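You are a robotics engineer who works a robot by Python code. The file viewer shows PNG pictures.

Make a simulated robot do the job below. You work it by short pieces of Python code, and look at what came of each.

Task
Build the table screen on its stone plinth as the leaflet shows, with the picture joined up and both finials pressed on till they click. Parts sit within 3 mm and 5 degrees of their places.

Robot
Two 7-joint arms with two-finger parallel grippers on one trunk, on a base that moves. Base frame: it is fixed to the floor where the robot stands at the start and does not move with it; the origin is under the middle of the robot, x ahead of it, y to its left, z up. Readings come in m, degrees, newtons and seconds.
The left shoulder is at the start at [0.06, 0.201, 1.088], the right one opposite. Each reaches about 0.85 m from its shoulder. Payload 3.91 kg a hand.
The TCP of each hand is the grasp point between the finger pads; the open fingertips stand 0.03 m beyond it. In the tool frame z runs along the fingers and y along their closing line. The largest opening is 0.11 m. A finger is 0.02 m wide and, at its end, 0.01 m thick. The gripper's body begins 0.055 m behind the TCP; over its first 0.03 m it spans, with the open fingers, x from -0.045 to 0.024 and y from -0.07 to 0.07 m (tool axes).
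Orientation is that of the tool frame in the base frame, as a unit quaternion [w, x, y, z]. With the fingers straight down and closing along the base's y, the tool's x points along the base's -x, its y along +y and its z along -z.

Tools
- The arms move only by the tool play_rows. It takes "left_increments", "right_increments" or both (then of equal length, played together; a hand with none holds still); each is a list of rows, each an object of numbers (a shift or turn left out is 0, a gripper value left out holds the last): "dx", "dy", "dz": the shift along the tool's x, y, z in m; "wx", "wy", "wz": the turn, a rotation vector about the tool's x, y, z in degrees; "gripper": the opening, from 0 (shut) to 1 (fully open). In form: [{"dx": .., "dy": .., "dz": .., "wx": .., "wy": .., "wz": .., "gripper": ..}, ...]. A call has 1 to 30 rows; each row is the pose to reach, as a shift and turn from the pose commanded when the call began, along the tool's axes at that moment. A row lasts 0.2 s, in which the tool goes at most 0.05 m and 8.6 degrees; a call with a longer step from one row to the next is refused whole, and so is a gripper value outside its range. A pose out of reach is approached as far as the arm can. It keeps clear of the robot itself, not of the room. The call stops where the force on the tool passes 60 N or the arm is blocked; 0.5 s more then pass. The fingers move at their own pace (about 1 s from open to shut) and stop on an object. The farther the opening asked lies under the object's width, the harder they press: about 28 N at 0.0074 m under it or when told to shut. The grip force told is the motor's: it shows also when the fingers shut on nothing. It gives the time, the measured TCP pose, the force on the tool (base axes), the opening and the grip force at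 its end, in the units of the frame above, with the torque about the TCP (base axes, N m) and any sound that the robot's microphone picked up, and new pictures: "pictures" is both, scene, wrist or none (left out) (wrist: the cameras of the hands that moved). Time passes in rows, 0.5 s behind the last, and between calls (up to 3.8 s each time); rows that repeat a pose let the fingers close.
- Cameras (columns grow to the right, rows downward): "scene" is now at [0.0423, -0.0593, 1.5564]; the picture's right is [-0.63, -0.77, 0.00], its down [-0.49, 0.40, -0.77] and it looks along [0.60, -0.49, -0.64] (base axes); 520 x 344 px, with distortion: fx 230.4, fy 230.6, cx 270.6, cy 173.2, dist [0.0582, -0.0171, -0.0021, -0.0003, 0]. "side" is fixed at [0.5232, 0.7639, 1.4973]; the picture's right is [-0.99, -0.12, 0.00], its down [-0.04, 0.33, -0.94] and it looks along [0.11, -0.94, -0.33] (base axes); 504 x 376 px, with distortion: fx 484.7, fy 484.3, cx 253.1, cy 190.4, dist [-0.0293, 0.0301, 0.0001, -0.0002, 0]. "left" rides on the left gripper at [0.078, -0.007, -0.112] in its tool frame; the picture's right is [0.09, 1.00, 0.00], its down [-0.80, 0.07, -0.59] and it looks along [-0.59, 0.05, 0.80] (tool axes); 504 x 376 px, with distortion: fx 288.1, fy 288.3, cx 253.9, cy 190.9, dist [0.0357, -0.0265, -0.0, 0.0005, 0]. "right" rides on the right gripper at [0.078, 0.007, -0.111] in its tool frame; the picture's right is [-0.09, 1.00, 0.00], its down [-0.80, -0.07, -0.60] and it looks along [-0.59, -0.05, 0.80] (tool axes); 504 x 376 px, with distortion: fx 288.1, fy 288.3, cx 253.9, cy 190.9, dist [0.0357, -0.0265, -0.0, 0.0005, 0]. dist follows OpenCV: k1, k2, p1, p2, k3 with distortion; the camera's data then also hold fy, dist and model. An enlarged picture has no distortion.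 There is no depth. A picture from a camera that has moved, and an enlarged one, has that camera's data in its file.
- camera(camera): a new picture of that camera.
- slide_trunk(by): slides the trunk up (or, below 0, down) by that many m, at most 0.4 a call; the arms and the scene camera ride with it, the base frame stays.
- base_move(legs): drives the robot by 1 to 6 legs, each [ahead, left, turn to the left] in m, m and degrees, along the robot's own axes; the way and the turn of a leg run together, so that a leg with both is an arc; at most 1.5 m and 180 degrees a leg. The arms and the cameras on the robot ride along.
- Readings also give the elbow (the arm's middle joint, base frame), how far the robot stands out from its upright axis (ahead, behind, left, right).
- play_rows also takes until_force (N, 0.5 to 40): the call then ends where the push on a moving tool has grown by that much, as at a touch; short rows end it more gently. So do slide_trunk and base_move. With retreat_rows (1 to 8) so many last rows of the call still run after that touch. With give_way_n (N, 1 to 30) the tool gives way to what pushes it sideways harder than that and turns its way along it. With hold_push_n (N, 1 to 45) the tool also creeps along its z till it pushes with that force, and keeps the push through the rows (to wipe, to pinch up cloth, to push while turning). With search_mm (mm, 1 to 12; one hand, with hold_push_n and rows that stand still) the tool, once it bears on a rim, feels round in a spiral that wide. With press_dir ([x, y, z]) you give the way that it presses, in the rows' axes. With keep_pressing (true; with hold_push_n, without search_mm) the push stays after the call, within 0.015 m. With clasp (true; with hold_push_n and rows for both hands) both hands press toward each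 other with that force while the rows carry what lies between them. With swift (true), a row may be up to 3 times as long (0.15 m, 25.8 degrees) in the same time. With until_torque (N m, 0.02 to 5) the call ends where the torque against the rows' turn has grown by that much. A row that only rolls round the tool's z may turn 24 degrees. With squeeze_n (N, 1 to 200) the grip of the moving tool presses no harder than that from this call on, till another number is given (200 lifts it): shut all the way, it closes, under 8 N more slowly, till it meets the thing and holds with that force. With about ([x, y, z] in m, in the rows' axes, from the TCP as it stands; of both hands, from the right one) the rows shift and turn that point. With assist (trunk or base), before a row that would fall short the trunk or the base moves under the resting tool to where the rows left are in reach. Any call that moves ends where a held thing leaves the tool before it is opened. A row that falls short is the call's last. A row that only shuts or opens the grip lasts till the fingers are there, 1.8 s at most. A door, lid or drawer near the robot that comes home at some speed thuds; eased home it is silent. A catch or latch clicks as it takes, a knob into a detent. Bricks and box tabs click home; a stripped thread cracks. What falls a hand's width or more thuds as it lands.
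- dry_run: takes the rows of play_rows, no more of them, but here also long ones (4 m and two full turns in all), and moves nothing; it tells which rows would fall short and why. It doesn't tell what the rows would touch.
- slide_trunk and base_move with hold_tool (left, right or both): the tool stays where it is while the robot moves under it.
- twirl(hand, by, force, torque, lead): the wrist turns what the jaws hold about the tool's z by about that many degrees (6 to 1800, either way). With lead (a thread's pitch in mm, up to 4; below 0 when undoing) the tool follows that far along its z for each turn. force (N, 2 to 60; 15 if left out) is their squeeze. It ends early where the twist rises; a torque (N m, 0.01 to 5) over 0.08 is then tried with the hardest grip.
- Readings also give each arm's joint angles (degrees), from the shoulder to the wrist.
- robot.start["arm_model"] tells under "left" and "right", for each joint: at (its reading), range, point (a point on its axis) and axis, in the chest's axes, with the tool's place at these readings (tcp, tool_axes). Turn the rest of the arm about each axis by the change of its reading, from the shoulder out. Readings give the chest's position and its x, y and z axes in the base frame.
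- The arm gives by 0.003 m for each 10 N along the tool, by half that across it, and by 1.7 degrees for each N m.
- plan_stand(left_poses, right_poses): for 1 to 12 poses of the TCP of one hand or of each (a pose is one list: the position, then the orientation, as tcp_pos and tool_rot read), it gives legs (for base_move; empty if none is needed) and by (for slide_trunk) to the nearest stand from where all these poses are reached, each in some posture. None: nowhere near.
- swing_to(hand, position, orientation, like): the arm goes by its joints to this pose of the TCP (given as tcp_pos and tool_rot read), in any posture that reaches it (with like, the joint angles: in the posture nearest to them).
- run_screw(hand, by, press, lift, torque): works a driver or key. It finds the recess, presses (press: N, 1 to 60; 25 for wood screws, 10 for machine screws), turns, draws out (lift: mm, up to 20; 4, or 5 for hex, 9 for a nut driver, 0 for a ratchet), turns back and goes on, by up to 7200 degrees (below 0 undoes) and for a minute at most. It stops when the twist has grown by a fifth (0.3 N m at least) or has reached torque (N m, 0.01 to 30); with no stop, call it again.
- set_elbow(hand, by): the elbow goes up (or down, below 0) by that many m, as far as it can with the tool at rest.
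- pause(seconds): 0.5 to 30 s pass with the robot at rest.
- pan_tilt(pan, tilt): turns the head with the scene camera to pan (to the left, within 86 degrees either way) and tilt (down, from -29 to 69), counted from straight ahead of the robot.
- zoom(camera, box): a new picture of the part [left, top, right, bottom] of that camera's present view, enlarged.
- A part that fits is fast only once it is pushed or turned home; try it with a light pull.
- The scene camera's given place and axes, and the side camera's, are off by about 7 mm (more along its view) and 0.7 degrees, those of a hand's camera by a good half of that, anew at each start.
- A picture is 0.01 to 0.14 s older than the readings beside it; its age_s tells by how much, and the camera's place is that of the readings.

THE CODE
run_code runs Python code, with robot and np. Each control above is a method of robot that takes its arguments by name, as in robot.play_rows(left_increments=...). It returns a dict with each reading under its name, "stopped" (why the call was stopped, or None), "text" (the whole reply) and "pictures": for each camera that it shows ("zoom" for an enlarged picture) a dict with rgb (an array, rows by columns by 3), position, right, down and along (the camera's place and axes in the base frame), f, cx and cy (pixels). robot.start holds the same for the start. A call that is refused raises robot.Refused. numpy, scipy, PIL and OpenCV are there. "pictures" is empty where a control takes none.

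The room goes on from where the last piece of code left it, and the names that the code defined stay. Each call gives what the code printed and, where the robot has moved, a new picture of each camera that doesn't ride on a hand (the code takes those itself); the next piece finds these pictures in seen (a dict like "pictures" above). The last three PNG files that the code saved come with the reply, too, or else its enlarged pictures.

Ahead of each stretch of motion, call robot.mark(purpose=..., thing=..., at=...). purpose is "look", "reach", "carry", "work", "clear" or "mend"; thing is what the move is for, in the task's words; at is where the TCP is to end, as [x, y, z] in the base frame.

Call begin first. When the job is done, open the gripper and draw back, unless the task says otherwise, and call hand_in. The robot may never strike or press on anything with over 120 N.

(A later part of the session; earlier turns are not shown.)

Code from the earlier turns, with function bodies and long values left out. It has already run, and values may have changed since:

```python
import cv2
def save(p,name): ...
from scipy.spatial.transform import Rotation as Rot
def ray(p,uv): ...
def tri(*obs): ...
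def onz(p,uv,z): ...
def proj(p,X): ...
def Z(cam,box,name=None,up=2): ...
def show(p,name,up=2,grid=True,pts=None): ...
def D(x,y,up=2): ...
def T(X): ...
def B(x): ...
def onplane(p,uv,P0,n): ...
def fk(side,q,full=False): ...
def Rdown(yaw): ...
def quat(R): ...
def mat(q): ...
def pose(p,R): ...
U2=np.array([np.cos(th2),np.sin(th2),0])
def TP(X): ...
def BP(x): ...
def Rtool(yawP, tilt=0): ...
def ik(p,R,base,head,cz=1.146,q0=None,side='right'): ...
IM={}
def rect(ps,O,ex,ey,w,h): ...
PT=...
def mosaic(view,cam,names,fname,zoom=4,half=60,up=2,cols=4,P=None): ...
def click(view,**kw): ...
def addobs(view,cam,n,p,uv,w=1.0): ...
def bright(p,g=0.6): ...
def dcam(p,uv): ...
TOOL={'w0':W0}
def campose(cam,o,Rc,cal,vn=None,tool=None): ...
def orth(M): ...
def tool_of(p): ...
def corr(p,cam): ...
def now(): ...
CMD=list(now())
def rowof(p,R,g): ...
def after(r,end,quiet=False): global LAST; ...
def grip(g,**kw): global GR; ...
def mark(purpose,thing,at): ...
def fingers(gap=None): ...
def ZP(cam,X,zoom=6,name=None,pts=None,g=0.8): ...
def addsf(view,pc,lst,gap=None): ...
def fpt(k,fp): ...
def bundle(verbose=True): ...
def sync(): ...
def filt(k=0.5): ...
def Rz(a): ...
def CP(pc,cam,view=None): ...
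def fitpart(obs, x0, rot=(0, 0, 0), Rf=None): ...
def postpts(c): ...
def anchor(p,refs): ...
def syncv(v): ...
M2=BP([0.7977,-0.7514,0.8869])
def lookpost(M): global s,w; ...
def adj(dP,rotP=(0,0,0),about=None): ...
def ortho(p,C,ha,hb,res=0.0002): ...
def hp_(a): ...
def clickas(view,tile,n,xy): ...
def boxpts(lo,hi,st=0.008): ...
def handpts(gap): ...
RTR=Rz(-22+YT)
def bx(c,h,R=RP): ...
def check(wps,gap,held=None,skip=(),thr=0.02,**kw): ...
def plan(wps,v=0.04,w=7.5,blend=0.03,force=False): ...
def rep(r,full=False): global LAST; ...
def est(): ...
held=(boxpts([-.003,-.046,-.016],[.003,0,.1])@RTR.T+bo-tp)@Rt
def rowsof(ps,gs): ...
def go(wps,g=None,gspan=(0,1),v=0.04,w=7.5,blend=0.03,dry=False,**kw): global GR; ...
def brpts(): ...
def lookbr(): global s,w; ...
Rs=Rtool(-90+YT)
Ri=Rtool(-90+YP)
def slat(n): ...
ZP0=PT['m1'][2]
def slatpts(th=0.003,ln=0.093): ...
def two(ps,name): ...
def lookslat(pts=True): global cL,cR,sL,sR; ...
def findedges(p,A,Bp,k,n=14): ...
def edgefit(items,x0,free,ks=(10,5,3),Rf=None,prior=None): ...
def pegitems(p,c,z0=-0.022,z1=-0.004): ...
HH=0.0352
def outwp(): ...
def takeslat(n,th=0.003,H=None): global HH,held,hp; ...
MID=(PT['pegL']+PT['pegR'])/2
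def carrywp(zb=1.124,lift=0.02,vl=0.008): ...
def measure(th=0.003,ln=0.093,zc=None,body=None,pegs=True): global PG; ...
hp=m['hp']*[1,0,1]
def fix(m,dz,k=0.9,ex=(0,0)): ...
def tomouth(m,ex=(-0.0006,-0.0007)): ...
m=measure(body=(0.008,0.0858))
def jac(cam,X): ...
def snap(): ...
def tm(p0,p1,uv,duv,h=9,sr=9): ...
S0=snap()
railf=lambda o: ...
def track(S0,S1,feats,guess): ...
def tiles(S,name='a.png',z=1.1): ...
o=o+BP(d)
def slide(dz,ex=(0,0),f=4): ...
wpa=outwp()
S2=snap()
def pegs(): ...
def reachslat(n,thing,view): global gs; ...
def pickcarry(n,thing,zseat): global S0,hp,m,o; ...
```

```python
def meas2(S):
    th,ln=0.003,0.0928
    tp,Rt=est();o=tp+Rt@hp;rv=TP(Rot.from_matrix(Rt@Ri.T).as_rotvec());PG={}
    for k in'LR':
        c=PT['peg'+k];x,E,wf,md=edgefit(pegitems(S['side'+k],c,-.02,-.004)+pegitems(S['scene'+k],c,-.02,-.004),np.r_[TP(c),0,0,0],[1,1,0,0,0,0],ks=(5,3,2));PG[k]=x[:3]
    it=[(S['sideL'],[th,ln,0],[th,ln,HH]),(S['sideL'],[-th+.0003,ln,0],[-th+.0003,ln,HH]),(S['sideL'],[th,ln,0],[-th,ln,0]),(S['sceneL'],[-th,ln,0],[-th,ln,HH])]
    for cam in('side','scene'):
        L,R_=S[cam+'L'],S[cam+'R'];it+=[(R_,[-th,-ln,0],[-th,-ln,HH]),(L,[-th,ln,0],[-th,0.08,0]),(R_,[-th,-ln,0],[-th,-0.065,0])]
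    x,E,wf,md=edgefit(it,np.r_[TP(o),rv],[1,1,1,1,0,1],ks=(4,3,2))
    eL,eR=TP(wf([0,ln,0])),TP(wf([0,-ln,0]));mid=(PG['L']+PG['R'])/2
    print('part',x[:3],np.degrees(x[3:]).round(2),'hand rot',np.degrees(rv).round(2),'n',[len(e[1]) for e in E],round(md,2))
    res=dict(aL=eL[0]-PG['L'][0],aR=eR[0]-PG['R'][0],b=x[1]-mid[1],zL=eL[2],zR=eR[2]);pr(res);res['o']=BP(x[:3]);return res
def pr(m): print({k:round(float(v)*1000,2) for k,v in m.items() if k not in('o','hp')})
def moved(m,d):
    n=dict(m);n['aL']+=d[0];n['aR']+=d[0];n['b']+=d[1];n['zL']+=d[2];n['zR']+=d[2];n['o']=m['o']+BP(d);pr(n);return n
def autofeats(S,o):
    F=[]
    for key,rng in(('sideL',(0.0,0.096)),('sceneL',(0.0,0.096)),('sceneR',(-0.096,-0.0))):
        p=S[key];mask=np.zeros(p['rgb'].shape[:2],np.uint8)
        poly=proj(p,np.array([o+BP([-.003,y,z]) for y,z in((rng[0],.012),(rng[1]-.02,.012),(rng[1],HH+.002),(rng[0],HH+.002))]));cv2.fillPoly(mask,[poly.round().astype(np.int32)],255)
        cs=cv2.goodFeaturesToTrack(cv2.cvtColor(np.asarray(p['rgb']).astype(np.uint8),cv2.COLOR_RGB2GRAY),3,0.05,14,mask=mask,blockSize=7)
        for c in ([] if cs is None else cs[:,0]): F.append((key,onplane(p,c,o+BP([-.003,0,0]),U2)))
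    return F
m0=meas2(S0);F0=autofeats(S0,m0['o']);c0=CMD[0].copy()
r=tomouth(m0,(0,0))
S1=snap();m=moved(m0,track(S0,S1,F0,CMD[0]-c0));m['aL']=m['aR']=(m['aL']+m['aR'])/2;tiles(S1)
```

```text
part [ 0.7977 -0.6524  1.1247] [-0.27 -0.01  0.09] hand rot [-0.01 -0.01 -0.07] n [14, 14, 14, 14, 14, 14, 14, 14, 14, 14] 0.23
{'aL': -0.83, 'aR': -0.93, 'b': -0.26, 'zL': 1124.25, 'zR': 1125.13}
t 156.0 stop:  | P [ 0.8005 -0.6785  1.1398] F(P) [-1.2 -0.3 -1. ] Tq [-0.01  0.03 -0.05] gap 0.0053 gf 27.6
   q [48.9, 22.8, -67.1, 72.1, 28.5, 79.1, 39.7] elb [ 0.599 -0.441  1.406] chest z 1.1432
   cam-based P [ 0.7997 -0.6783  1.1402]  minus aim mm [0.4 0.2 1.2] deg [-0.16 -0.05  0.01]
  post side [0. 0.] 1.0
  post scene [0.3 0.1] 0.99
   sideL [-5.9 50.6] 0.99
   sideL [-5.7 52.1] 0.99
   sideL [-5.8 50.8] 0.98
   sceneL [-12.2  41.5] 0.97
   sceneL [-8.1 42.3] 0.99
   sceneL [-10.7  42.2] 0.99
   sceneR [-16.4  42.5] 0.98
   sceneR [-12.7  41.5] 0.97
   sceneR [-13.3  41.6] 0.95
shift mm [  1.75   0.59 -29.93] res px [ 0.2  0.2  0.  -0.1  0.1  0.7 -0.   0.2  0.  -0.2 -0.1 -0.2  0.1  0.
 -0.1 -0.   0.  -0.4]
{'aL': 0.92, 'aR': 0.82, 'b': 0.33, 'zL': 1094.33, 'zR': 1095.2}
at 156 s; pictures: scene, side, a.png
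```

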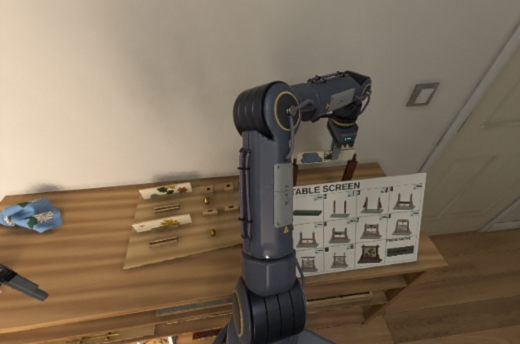

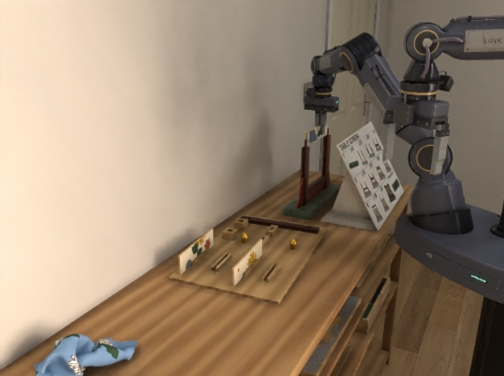

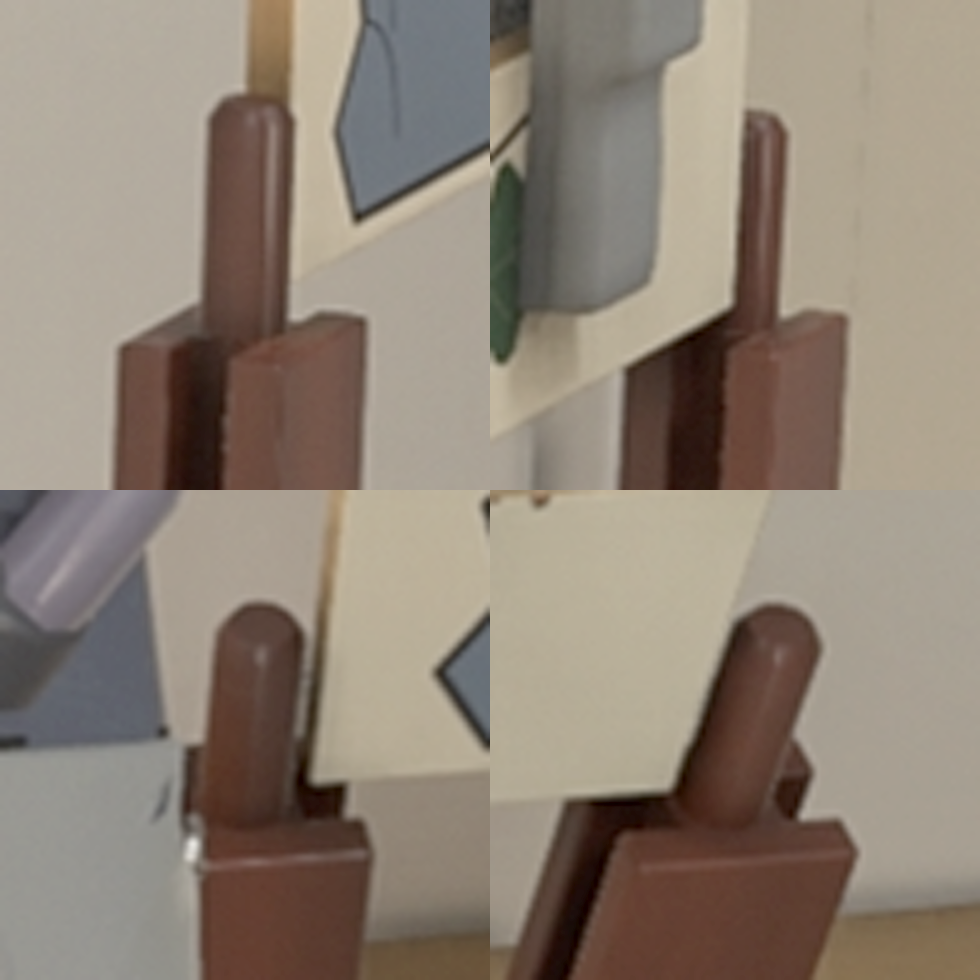

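```python
def enter(da,db,dz=-0.0125):
    global S2,m
    r=go([adj([da,db,-0.001])+(0.0015,),adj([da,db,dz])],v=0.003,until_force=3,blend=0.0003)
    S2=snap();m=moved(m0,track(S0,S2,F0,CMD[0]-c0));tiles(S2)
enter(-0.0008,0.0001)
```

```text
t 157.9 stop:  | P [ 0.7981 -0.6799  1.1265] F(P) [ 0.3  0.2 -0.4] Tq [-0.03  0.01 -0.03] gap 0.0053 gf 28.1
   q [49.4, 23.4, -66.5, 73.7, 29.1, 77.3, 38.8] elb [ 0.605 -0.44   1.4  ] chest z 1.1432
   cam-based P [ 0.7976 -0.6803  1.1267]  minus aim mm [-0.9 -1.8  0.1] deg [-0.08 -0.1   0.04]
  post side [0.5 0. ] 0.98
  post scene [0.6 0.4] 0.99
   sideL [-3.5 71.7] 0.94
   sideL [-3.2 73.5] 0.97
   sideL [-3.2 71.7] 0.96
   sceneL [-12.7  60.6] 0.98
   sceneL [-7.5 61.8] 0.98
   sceneL [-11.4  61.6] 0.99
   sceneR [-18.5  62.2] 0.98
   sceneR [-13.6  60.9] 0.98
   sceneR [-14.5  61.1] 0.98
shift mm [  0.08  -0.75 -42.43] res px [ 0.3  0.1  0.1 -0.1  0.   1.1 -0.3  0.4  0.  -0.2  0.1 -0.2  0.1 -0.
 -0.2 -0.1  0.  -0.6]
{'aL': -0.75, 'aR': -0.85, 'b': -1.0, 'zL': 1081.83, 'zR': 1082.7}
at 158 s; pictures: scene, side, a.png
```

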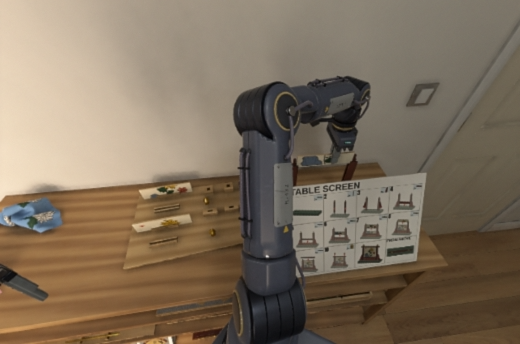

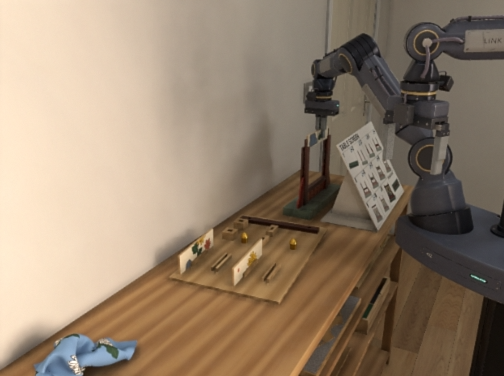

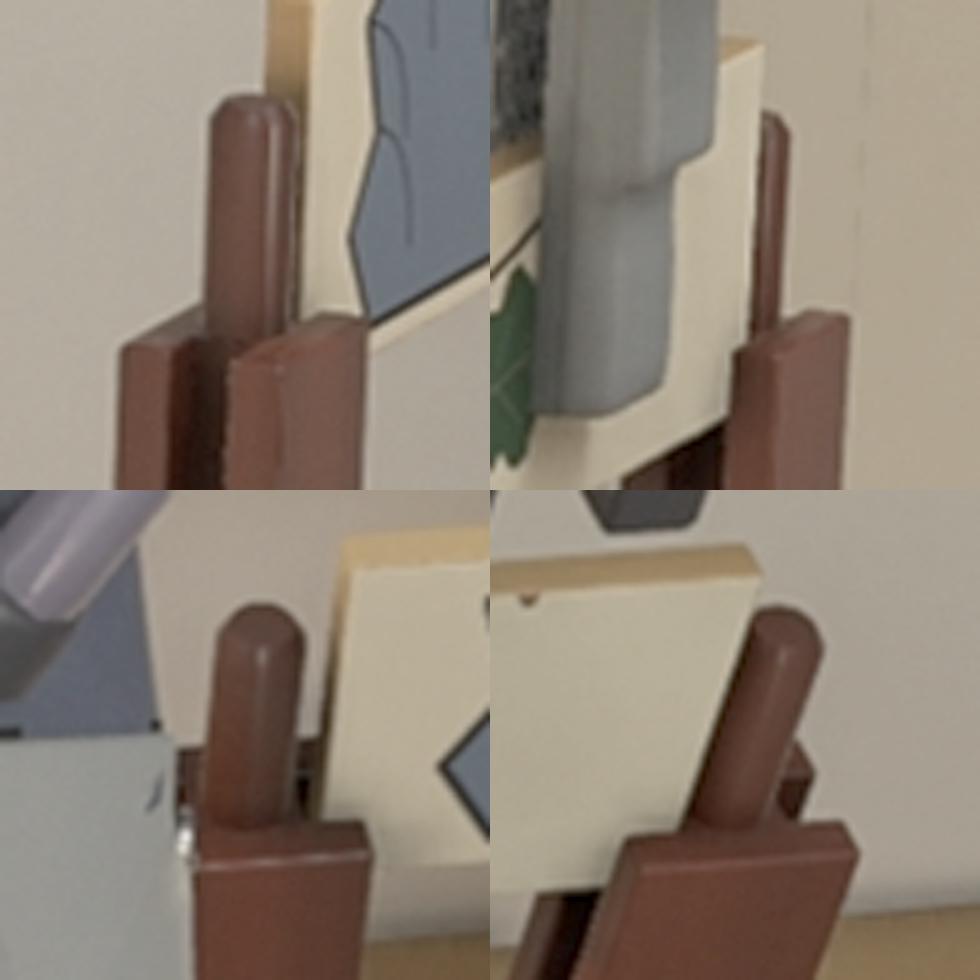

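```python
def slide(zseat,f=4,ex=(0.0001,0.0003)):
    dz=zseat-(m['zL']+m['zR'])/2;e=[-(m['aL']+m['aR'])/2+ex[0],-m['b']+ex[1]];ref=est()[0]
    r=go([adj(e+[dz*0.5]),adj(e+[dz+0.005]),adj(e+[dz-0.005])+(0.003,)],v=0.011,until_force=f,blend=0.0003)
    print('went',(TP(est()[0]-ref)*1000).round(1),'expected',round(dz*1000,1))
    ZP('side',MID+[0,0,zseat-ZP0+0.01],7,'a.png',g=0.7);tiles(snap(),'b.png')
slide(0.9373)
```

```text
t 164.7 stop: stopped in row 17 (right hand): the force on the tool changed by as mu | P [ 0.8005 -0.6771  0.9849] F(P) [ 0.7 -0.1  0.5] Tq [ 0.08 -0.   -0.02] gap 0.0053 gf 27.8
   q [56.6, 35.9, -57.9, 82.7, 40.6, 60.3, 31.5] elb [ 0.656 -0.449  1.346] chest z 1.1434
   cam-based P [ 0.8005 -0.6782  0.9851]  minus aim mm [ 1.1 -1.   8.5] deg [ 0.11 -0.12  0.  ]
went [   2.7    2.4 -141.6] expected -145.0
at 165 s; pictures: scene, side, a.png, b.png
```

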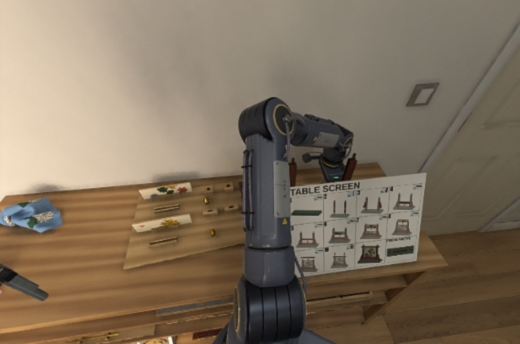

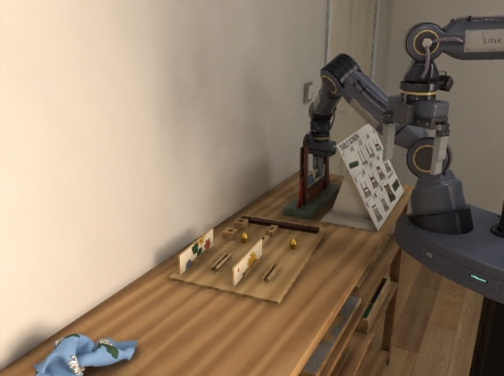

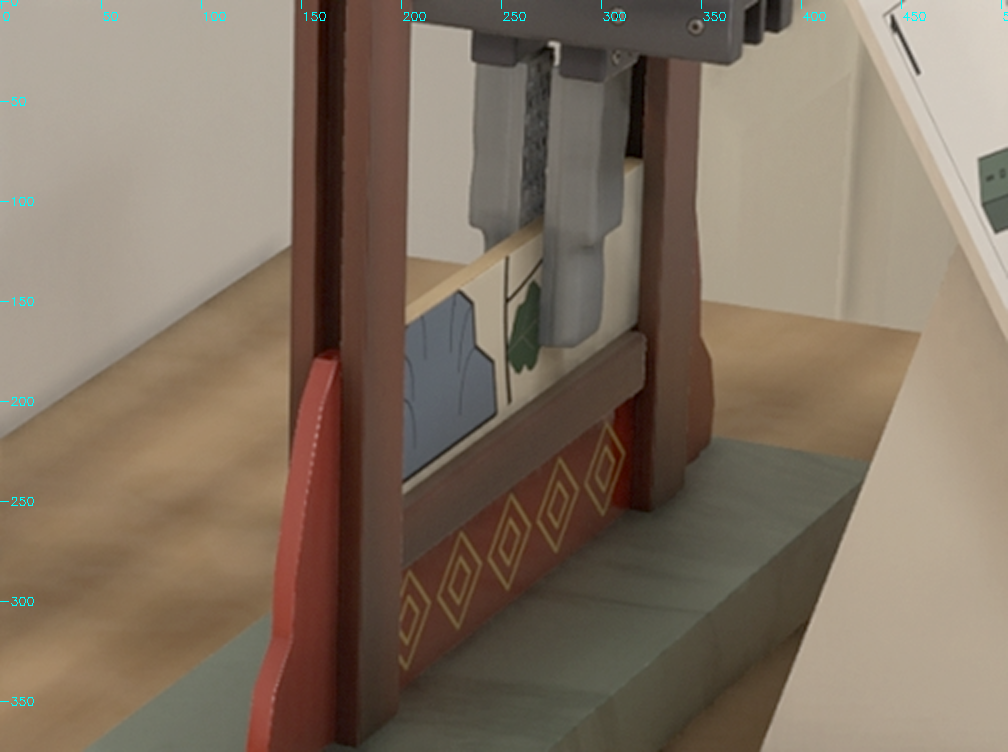

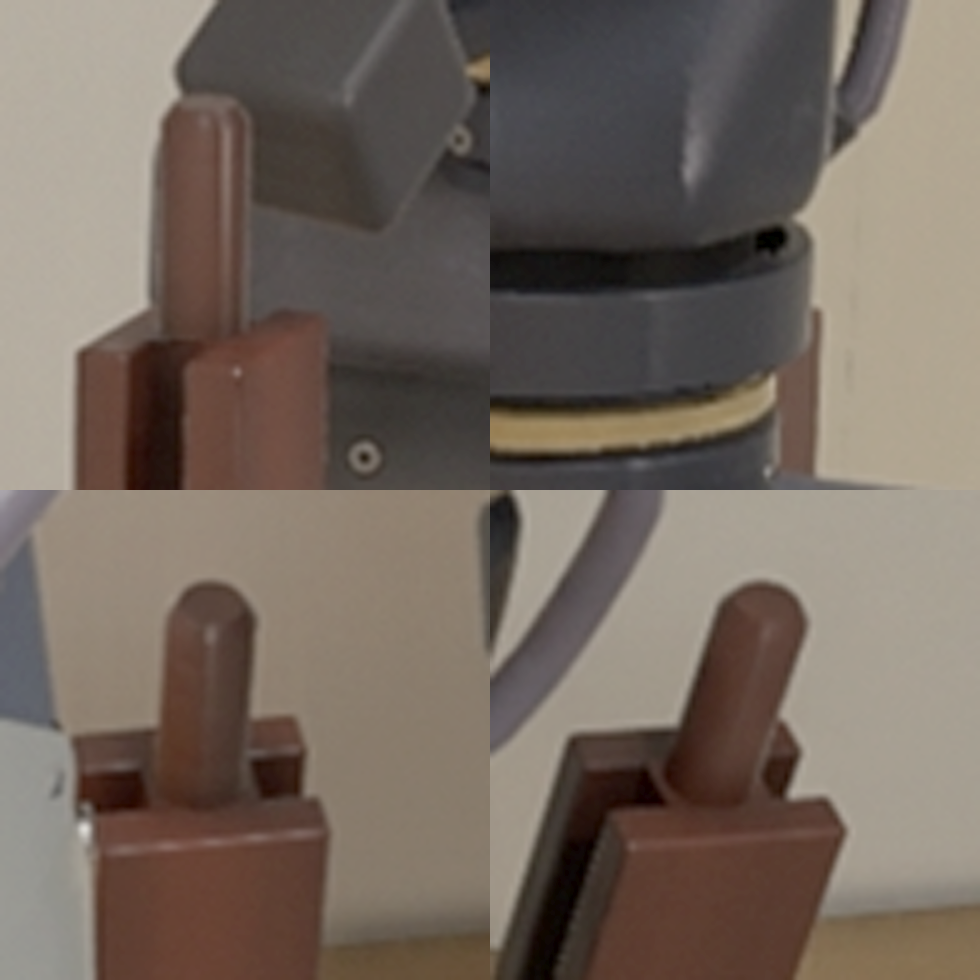

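```python
def release(thing):
    wpa=outwp();mark('clear',thing,wpa[-1][0])
    r=grip(0.2);r=go(wpa);pegs()
    ZP('side',MID+[0,0,0.1],5,'c.png',g=0.8,pts=[MID+BP([-.003,y,z]) for y in(.06,-.08) for z in(.035,.051,.097,.151,.201)])
release('picture slat with the rock')
reachslat('mid','picture slat with the leaves','w13')
```

```text
t 165.2 stop:  | P [ 0.8009 -0.6775  0.9848] F(P) [-0.3  0.1  0.4] Tq [ 0.02 -0.03  0.02] gap 0.0222 gf 0.1
   q [56.7, 35.9, -57.9, 82.5, 40.5, 60.4, 31.6] elb [ 0.659 -0.445  1.347] chest z 1.1434
   cam-based P [ 0.7999 -0.6776  0.9853]  minus aim mm [-0.5  0.6  0.2] deg [ 0.08 -0.02 -0.15]
t 167.9 stop:  | P [ 0.7998 -0.6786  1.1651] F(P) [-0.1 -0.4  0.3] Tq [0.02 0.02 0.01] gap 0.0222 gf 0.1
   q [49.0, 20.8, -66.4, 69.2, 26.3, 82.5, 41.2] elb [ 0.594 -0.444  1.413] chest z 1.1434
   cam-based P [ 0.7977 -0.6791  1.1646]  minus aim mm [-2.8 -0.9 -0.4] deg [ 0.08 -0.02  0.02]
peg L [ 0.7989 -0.5523  1.1173] d [ 0.2 -0.2  0. ] 0.51
peg R [ 0.7984 -0.7525  1.1173] d [ 0.1 -0.2  0. ] 0.54
clearances {('finger', 'mid'): (np.float64(14.0), 1.0)}
22 rows every row is in reach
t 172.4 stop:  | P [ 0.9106 -0.0947  0.9608] F(P) [-0.5  0.9  0.7] Tq [ 0.01  0.01 -0.01] gap 0.0222 gf 0.1
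   q [12.6, 66.2, -50.7, 38.2, 29.7, 74.7, 106.1] elb [ 0.63  -0.207  1.249] chest z 1.1437
   cam-based P [ 0.9089 -0.0956  0.9592]  minus aim mm [-2.8  1.8 -3.3] deg [ 0.18  0.21 -0.31]
at 172 s; pictures: scene, side, c.png, a.png, b.png
```

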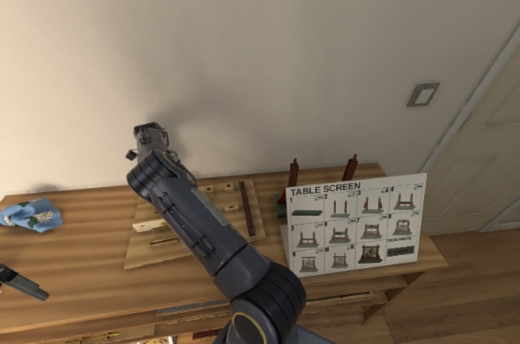

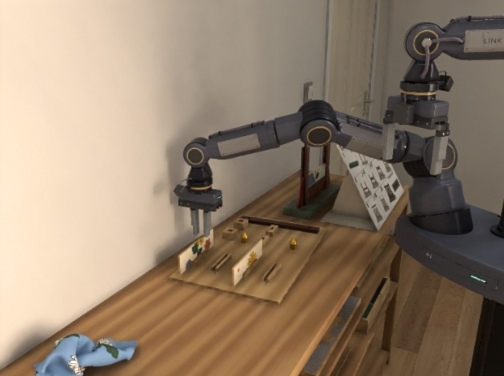

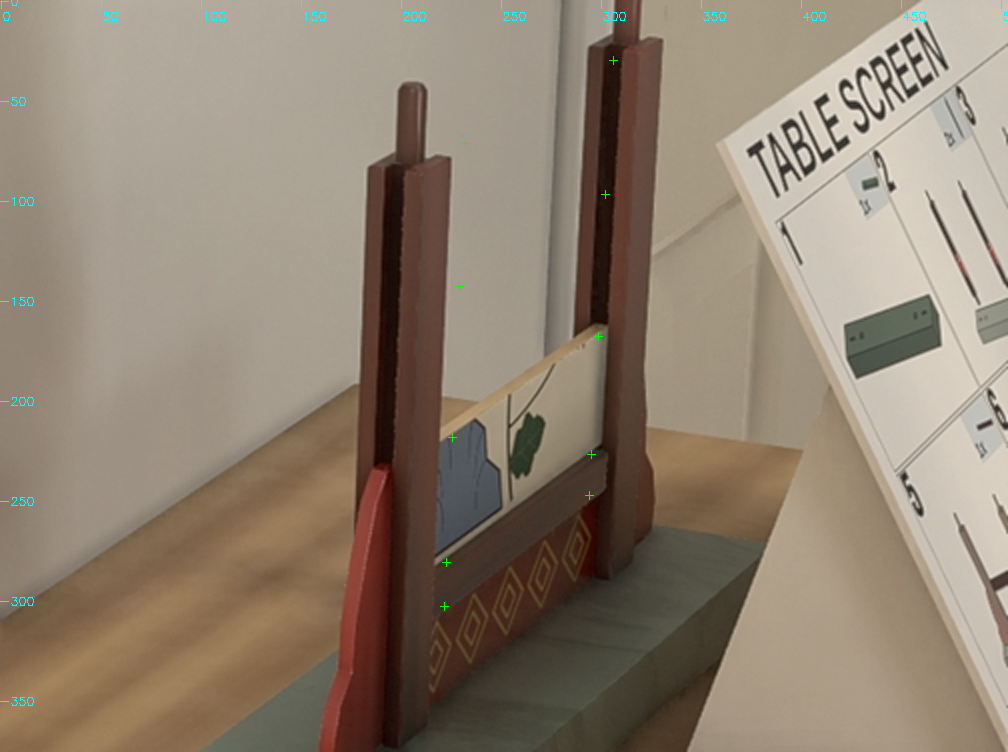

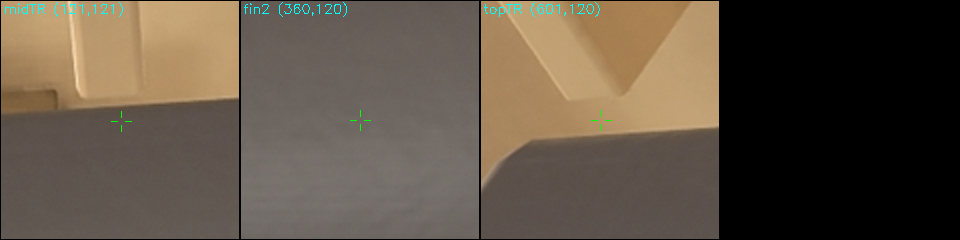

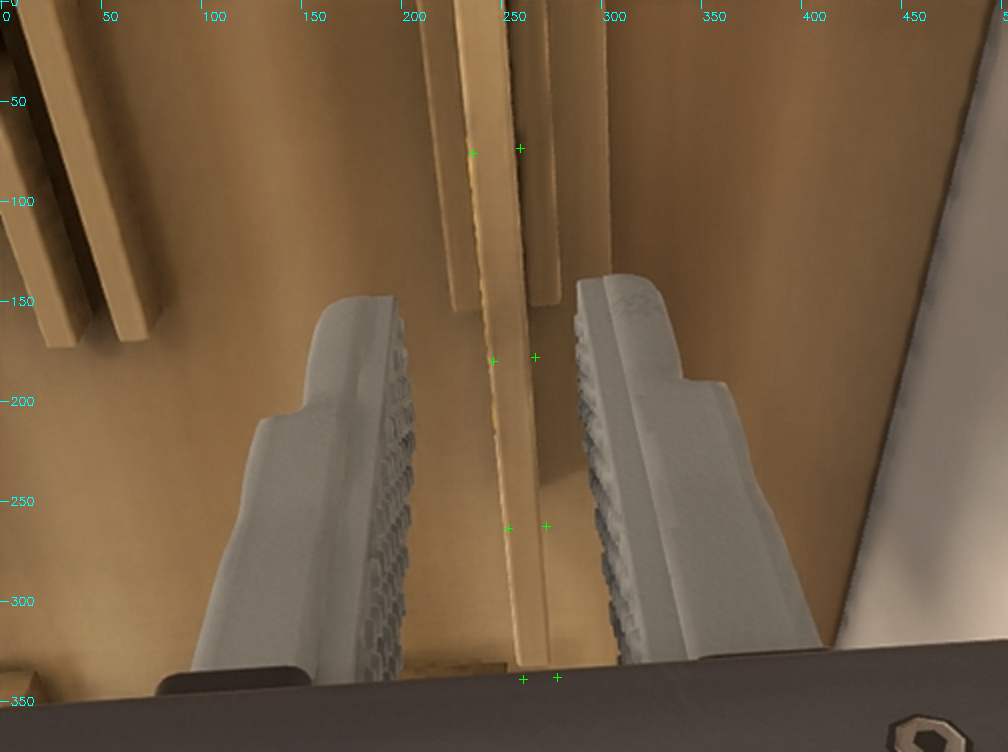

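```python
gs=gs+BP([-0.0003,0.0005,0.002])
pickcarry('mid','picture slat with the leaves',0.9845)
m0=meas2(S0)
```

```text
t 173.7 stop:  | P [ 0.9122 -0.0975  0.9146] F(P) [-0.  -1.   0.5] Tq [-0.02 -0.01 -0.03] gap 0.0195 gf 0.0
   q [14.7, 69.9, -49.2, 38.0, 30.3, 70.7, 105.2] elb [ 0.636 -0.208  1.226] chest z 1.1437
   cam-based P [ 0.9104 -0.0982  0.9157]  minus aim mm [-1.  -1.3 -0.3] deg [0.06 0.14 0.22]
t 174.5 stop:  | P [ 0.9121 -0.097   0.915 ] F(P) [-0.3  0.2  0. ] Tq [ 0.01 -0.04  0.03] gap 0.0053 gf 27.5
   q [14.4, 69.8, -49.4, 38.3, 30.2, 70.2, 105.3] elb [ 0.636 -0.208  1.229] chest z 1.1437
   cam-based P [ 0.9114 -0.0978  0.917 ]  minus aim mm [ 0.  -0.9  1. ] deg [-0.04 -0.23  0.24]
in hand [ 0.0276 -0.      0.048 ] height 0.05413228024503064
clearances {('finger', 'midh'): (np.float64(6.7), 0.01), ('held', 'tray'): (np.float64(3.3), 0.01), ('held', 'midh'): (np.float64(-5.7), 0.02), ('held', 'pegL'): (np.float64(7.1), 1.0), ('held', 'pegR'): (np.float64(6.4), 1.0)}
26 rows every row is in reach
t 180.0 stop:  | P [ 0.7979 -0.6793  1.172 ] F(P) [ 1.1  0.  -0.7] Tq [ 0.    0.02 -0.01] gap 0.0053 gf 28.0
   q [48.1, 21.0, -68.6, 68.3, 27.1, 83.9, 40.8] elb [ 0.594 -0.443  1.411] chest z 1.1447
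   cam-based P [ 0.797  -0.6791  1.1719]  minus aim mm [-1.4  0.7 -0.1] deg [-0.12 -0.11 -0.1 ]
peg L [ 0.7986 -0.552   1.1173] d [-0.1  0.1  0. ] n [14, 14, 14, 14] 0.66
peg R [ 0.7982 -0.7524  1.1173] d [-0.1 -0.1  0. ] n [14, 14, 14, 14] 0.67
part [ 0.7982 -0.6539  1.1242] [-0.12 -0.11  0.09] hand rot [-0.12 -0.11 -0.1 ] vs hand [ 0.6 -2.3  0.3] n [14, 14, 14, 14, 14, 14, 14, 14, 14, 14, 14, 14] 0.5
{'aL': -0.21, 'aR': -0.34, 'b': -1.77, 'zL': 1124.0, 'zR': 1124.39, 'span': 200.42}
part [ 0.7977 -0.6527  1.1247] [-0.17 -0.11 -0.09] hand rot [-0.12 -0.11 -0.1 ] n [14, 14, 14, 14, 14, 14, 14, 14, 14, 14] 0.21
{'aL': -0.49, 'aR': -1.2, 'b': -0.5, 'zL': 1124.47, 'zR': 1125.02}
at 180 s; pictures: scene, side, a.png
```

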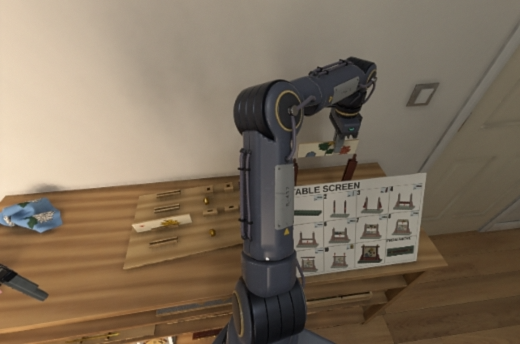

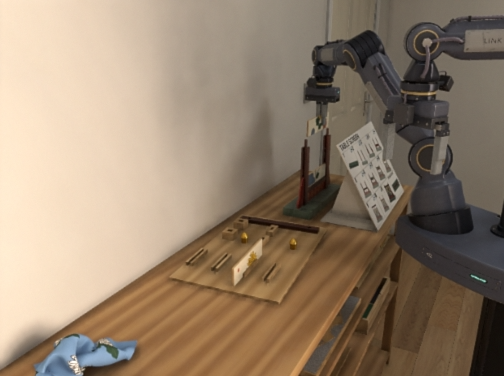

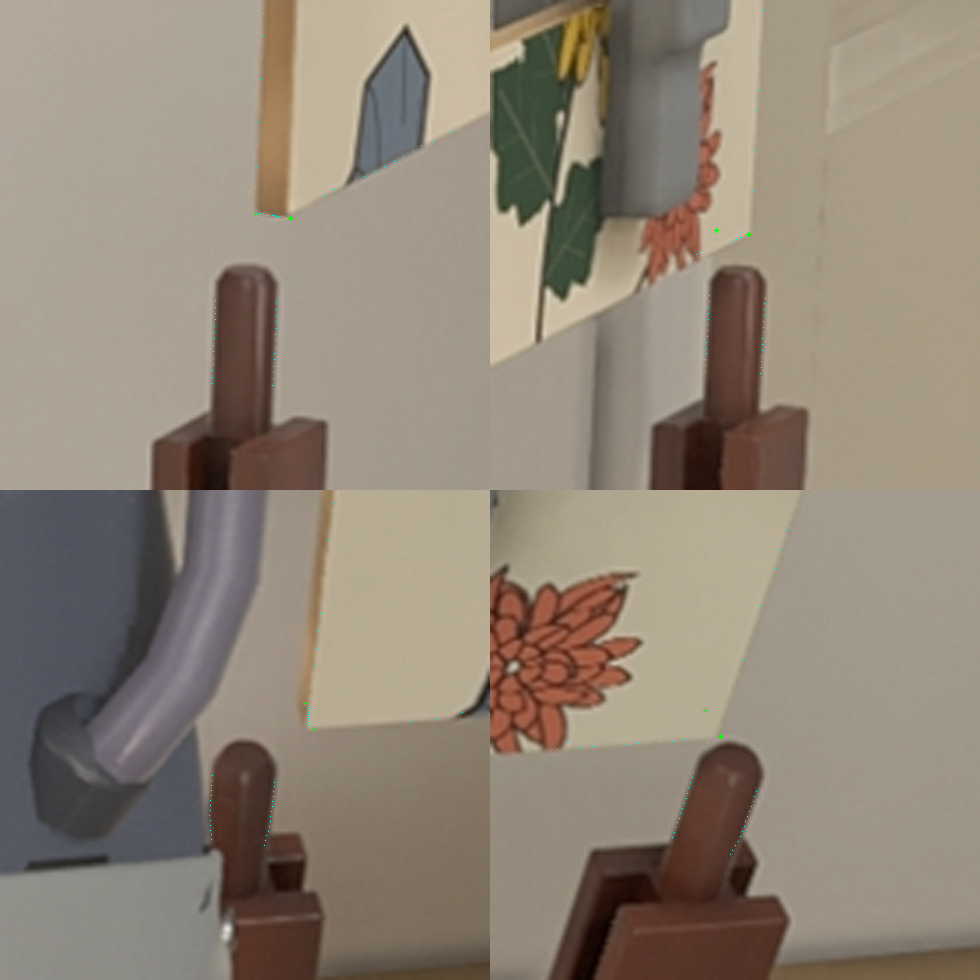

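```python
m0['aL']+=-0.00015;m0['aR']+=0.00015
F0=autofeats(S0,m0['o']);c0=CMD[0].copy()
r=tomouth(m0,(0.0002,0.0008));m0['aL']=m0['aR']=(m0['aL']+m0['aR'])/2
S1=snap();m=moved(m0,track(S0,S1,F0,CMD[0]-c0));tiles(S1)
```

```text
t 181.7 stop:  | P [ 0.8004 -0.6792  1.1428] F(P) [ 0.6  0.2 -0.8] Tq [-0.01  0.01 -0.01] gap 0.0053 gf 27.8
   q [48.9, 22.8, -67.3, 71.7, 28.5, 79.6, 39.8] elb [ 0.603 -0.444  1.405] chest z 1.1447
   cam-based P [ 0.7996 -0.6791  1.1412]  minus aim mm [ 0.1 -0.6  0.4] deg [-0.18 -0.01 -0.25]
  post side [0. 0.] 1.0
  post scene [0.2 0.2] 1.0
   sideL [-5.5 50.6] 0.97
   sideL [-5.3 51.5] 0.98
   sideL [-5.5 51.5] 0.98
   sceneL [-10.7  43.1] 0.99
   sceneL [-9.8 42.8] 0.99
   sceneL [-10.2  40.7] 0.99
   sceneR [-11.9  42.4] 0.97
   sceneR [-15.5  41.6] 0.96
   sceneR [-14.7  40.1] 0.96
shift mm [  1.73   0.08 -29.94] res px [ 0.2  0.2  0.   0.1  0.1  0.1  0.1 -0.  -0.1 -0.   0.   0.  -0.  -0.1
  0.2 -0.3 -0.2 -0.1]
{'aL': 0.88, 'aR': 0.88, 'b': -0.42, 'zL': 1094.53, 'zR': 1095.08}
at 182 s; pictures: scene, side, a.png
```

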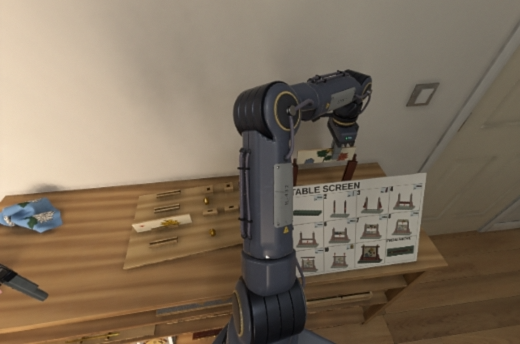

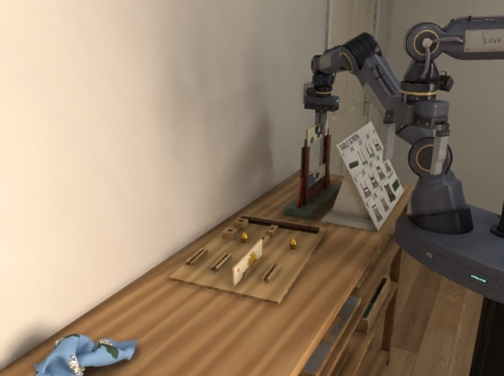

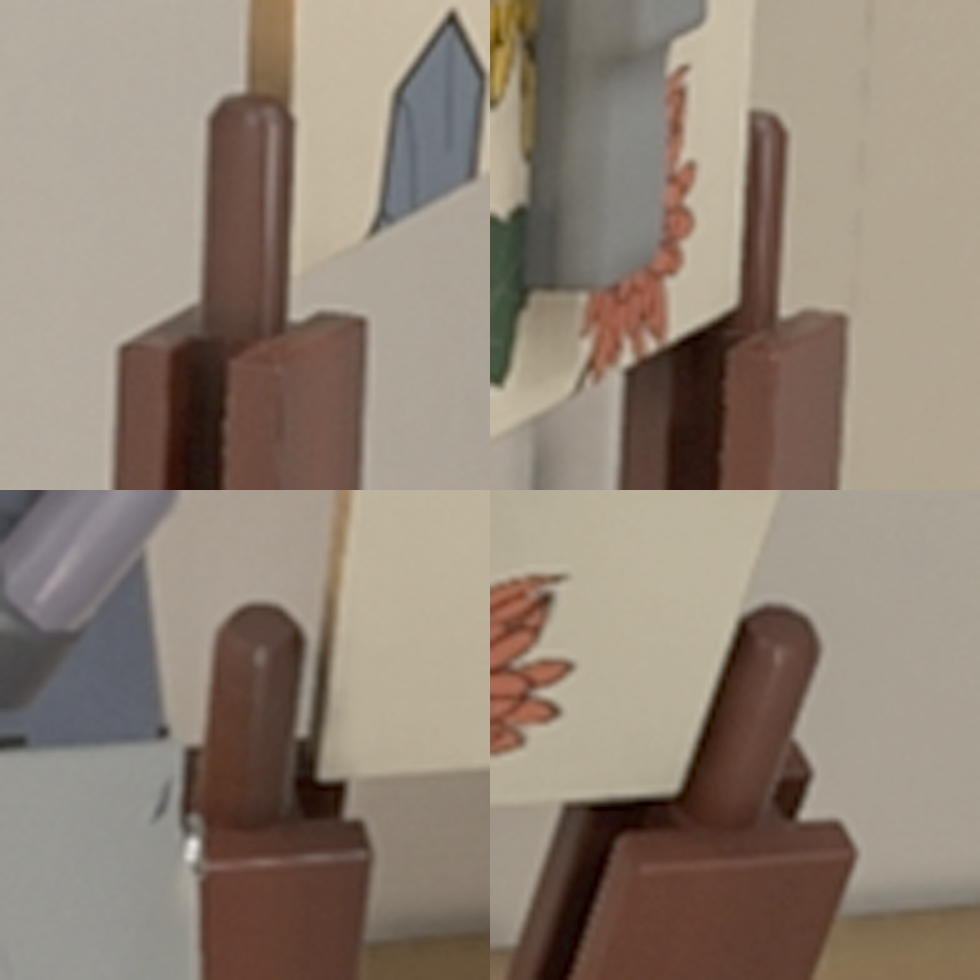

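```python
enter(-0.0008,0.0006)
```

```text
t 183.6 stop:  | P [ 0.7977 -0.68    1.1298] F(P) [0.5 0.2 0. ] Tq [-0.    0.01  0.  ] gap 0.0053 gf 28.1
   q [49.1, 23.4, -66.8, 73.4, 29.0, 77.6, 39.2] elb [ 0.607 -0.44   1.399] chest z 1.1447
   cam-based P [ 0.7977 -0.6793  1.1303]  minus aim mm [-1.  -1.4  2. ] deg [-0.1  -0.1  -0.24]
  post side [0. 0.] 1.0
  post scene [0.3 0.2] 0.99
   sideL [-4.9 72.5] 0.99
   sideL [-4.5 73.5] 0.95
   sideL [-4.7 73.5] 0.97
   sceneL [-14.5  62.7] 0.99
   sceneL [-13.4  62.6] 0.99
   sceneL [-13.7  59.5] 0.98
   sceneR [-16.1  61.7] 0.98
   sceneR [-20.6  60.5] 0.97
   sceneR [-20.2  58.6] 0.92
shift mm [  0.61   0.3  -42.62] res px [ 0.2  0.1 -0.   0.   0.   0.1  0.   0.  -0.1 -0.2 -0.   0.  -0.1 -0.
  0.1 -0.2]
{'aL': -0.23, 'aR': -0.23, 'b': -0.2, 'zL': 1081.85, 'zR': 1082.4}
at 184 s; pictures: scene, side, a.png
```

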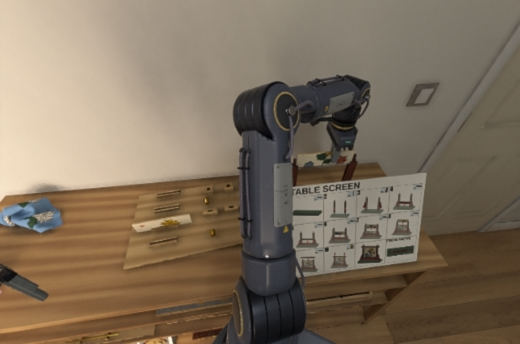

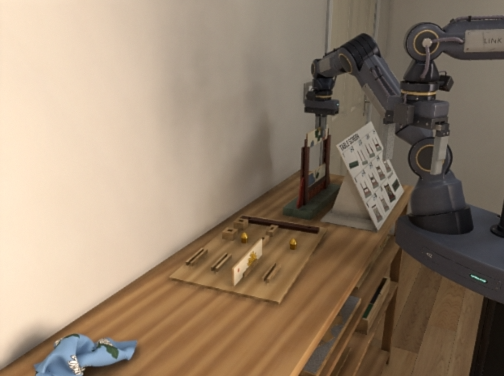

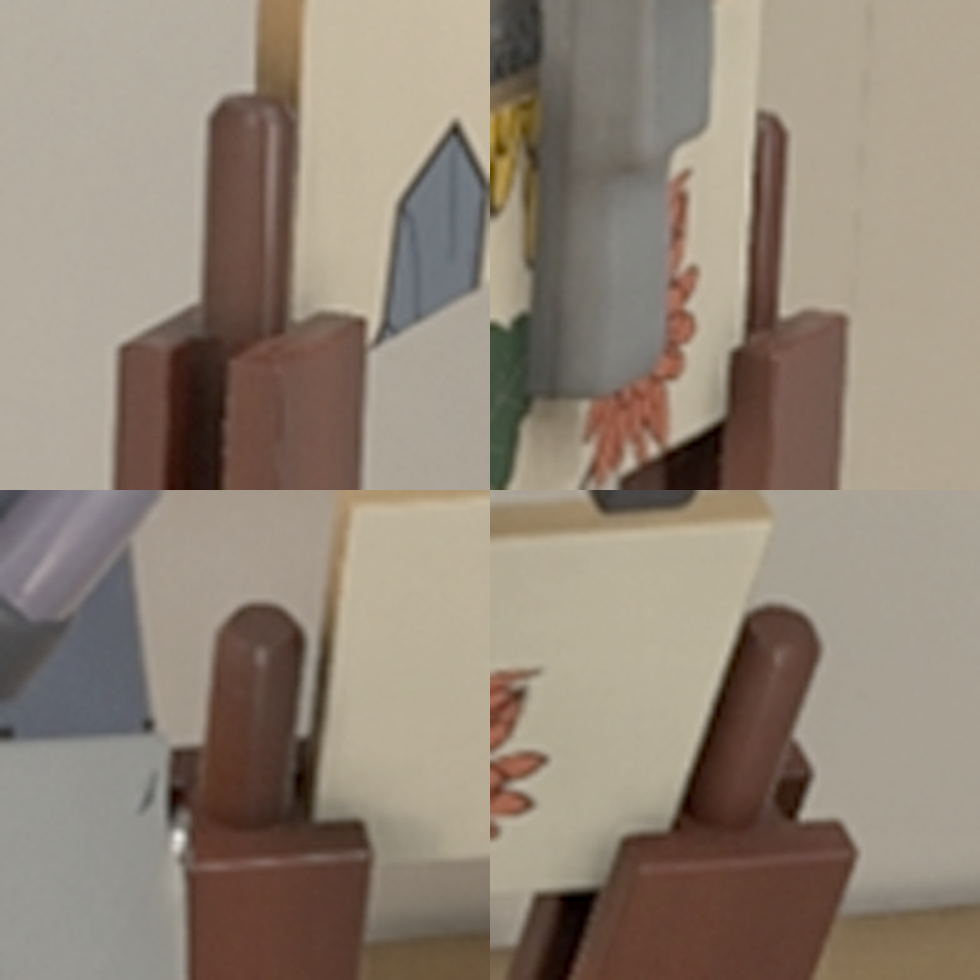

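```python
slide(0.9845,ex=(-0.0004,0.0))
```

```text
t 188.6 stop: stopped in row 13 (right hand): the force on the tool changed by as mu | P [ 0.7991 -0.6772  1.0325] F(P) [-0.5 -0.   0.4] Tq [ 0.03 -0.03  0.03] gap 0.0053 gf 27.5
   q [53.3, 31.3, -62.1, 81.1, 36.7, 65.6, 34.0] elb [ 0.64  -0.441  1.369] chest z 1.1444
   cam-based P [ 0.7984 -0.678   1.0332]  minus aim mm [-0.1 -0.3  7.5] deg [ 0.01 -0.05 -0.38]
went [  1.    1.9 -97.2] expected -97.6
at 189 s; pictures: scene, side, a.png, b.png
```

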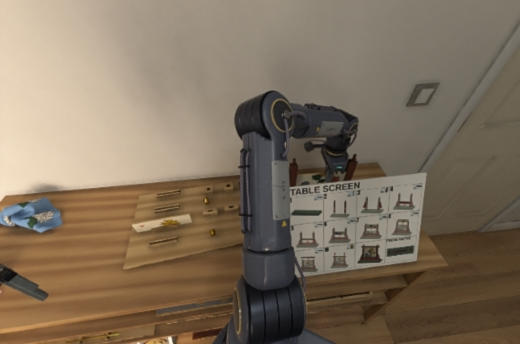

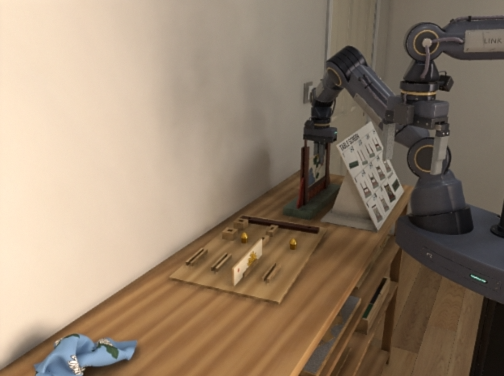

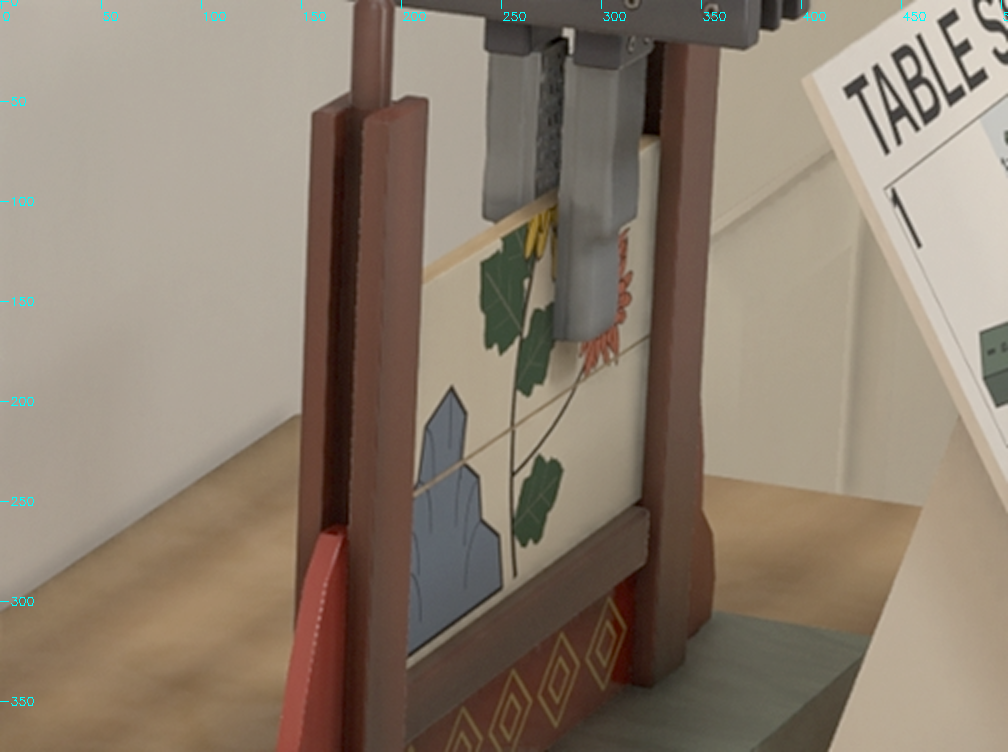

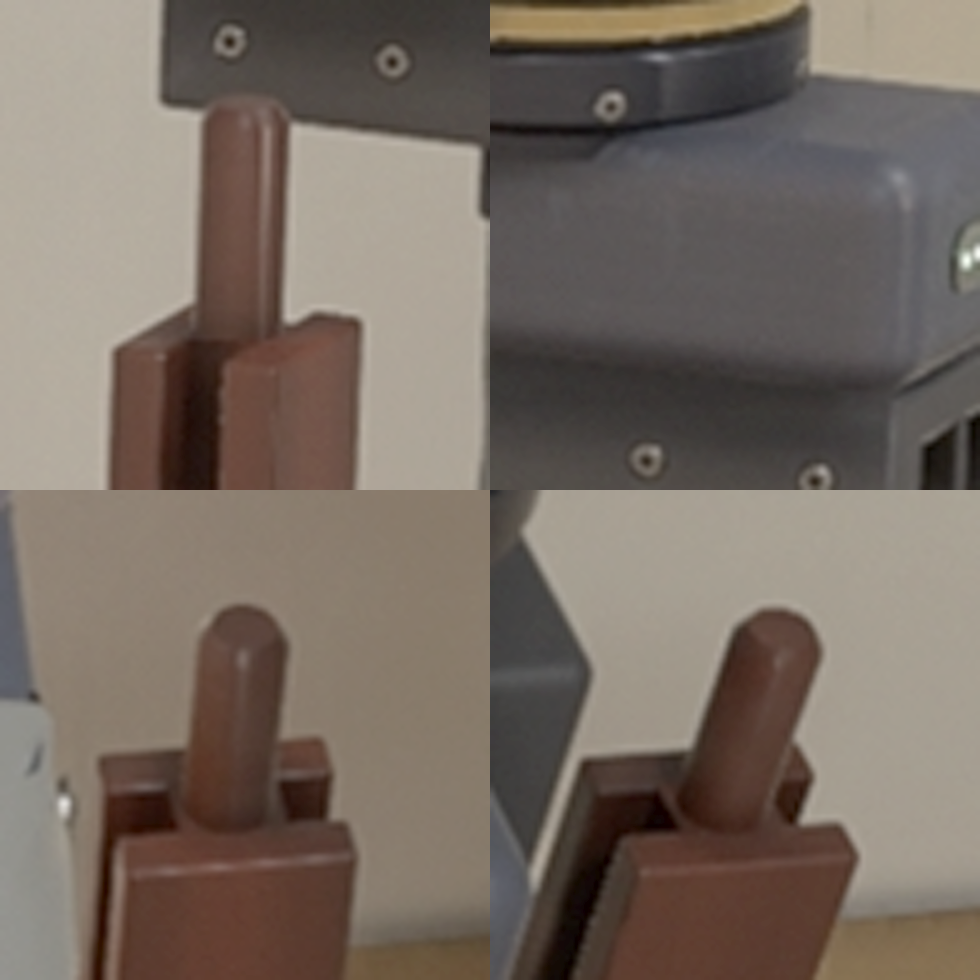

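```python
release('picture slat with the leaves')
reachslat('top','picture slat with the flower','w14')
```

```text
t 189.3 stop:  | P [ 0.7986 -0.6771  1.0326] F(P) [0.1 0.  0.2] Tq [0.01 0.04 0.03] gap 0.0222 gf 0.1
   q [53.3, 31.3, -62.1, 81.1, 36.6, 65.6, 34.0] elb [ 0.637 -0.441  1.37 ] chest z 1.1445
   cam-based P [ 0.7979 -0.6781  1.0332]  minus aim mm [-0.4 -0.1  0. ] deg [-0.01  0.02 -0.37]
t 191.3 stop:  | P [ 0.7974 -0.6785  1.166 ] F(P) [-0.6 -0.9  0.2] Tq [ 0.02 -0.   -0.01] gap 0.0222 gf 0.0
   q [48.2, 20.9, -67.7, 69.2, 26.6, 82.8, 41.1] elb [ 0.592 -0.444  1.408] chest z 1.1445
   cam-based P [ 0.7974 -0.6778  1.1655]  minus aim mm [-1.   0.2  0.5] deg [-0.04 -0.   -0.39]
peg L [ 0.7989 -0.5521  1.1173] d [ 0.1 -0.1  0. ] 0.51
peg R [ 0.7984 -0.7524  1.1173] d [ 0.1 -0.2  0. ] 0.55
clearances {('finger', 'top'): (np.float64(14.0), 1.0)}
21 rows every row is in reach
t 195.6 stop:  | P [ 0.76   -0.1121  0.9585] F(P) [-0.5  0.9 -0.4] Tq [0.04 0.01 0.  ] gap 0.0222 gf 0.0
   q [-12.6, 53.1, -54.7, 83.9, 28.9, 52.5, 103.7] elb [ 0.527 -0.196  1.353] chest z 1.1444
   cam-based P [ 0.7605 -0.1117  0.9571]  minus aim mm [-0.1  1.7 -1.4] deg [-0.17  0.25  0.07]
at 196 s; pictures: scene, side, c.png, a.png, b.png
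```

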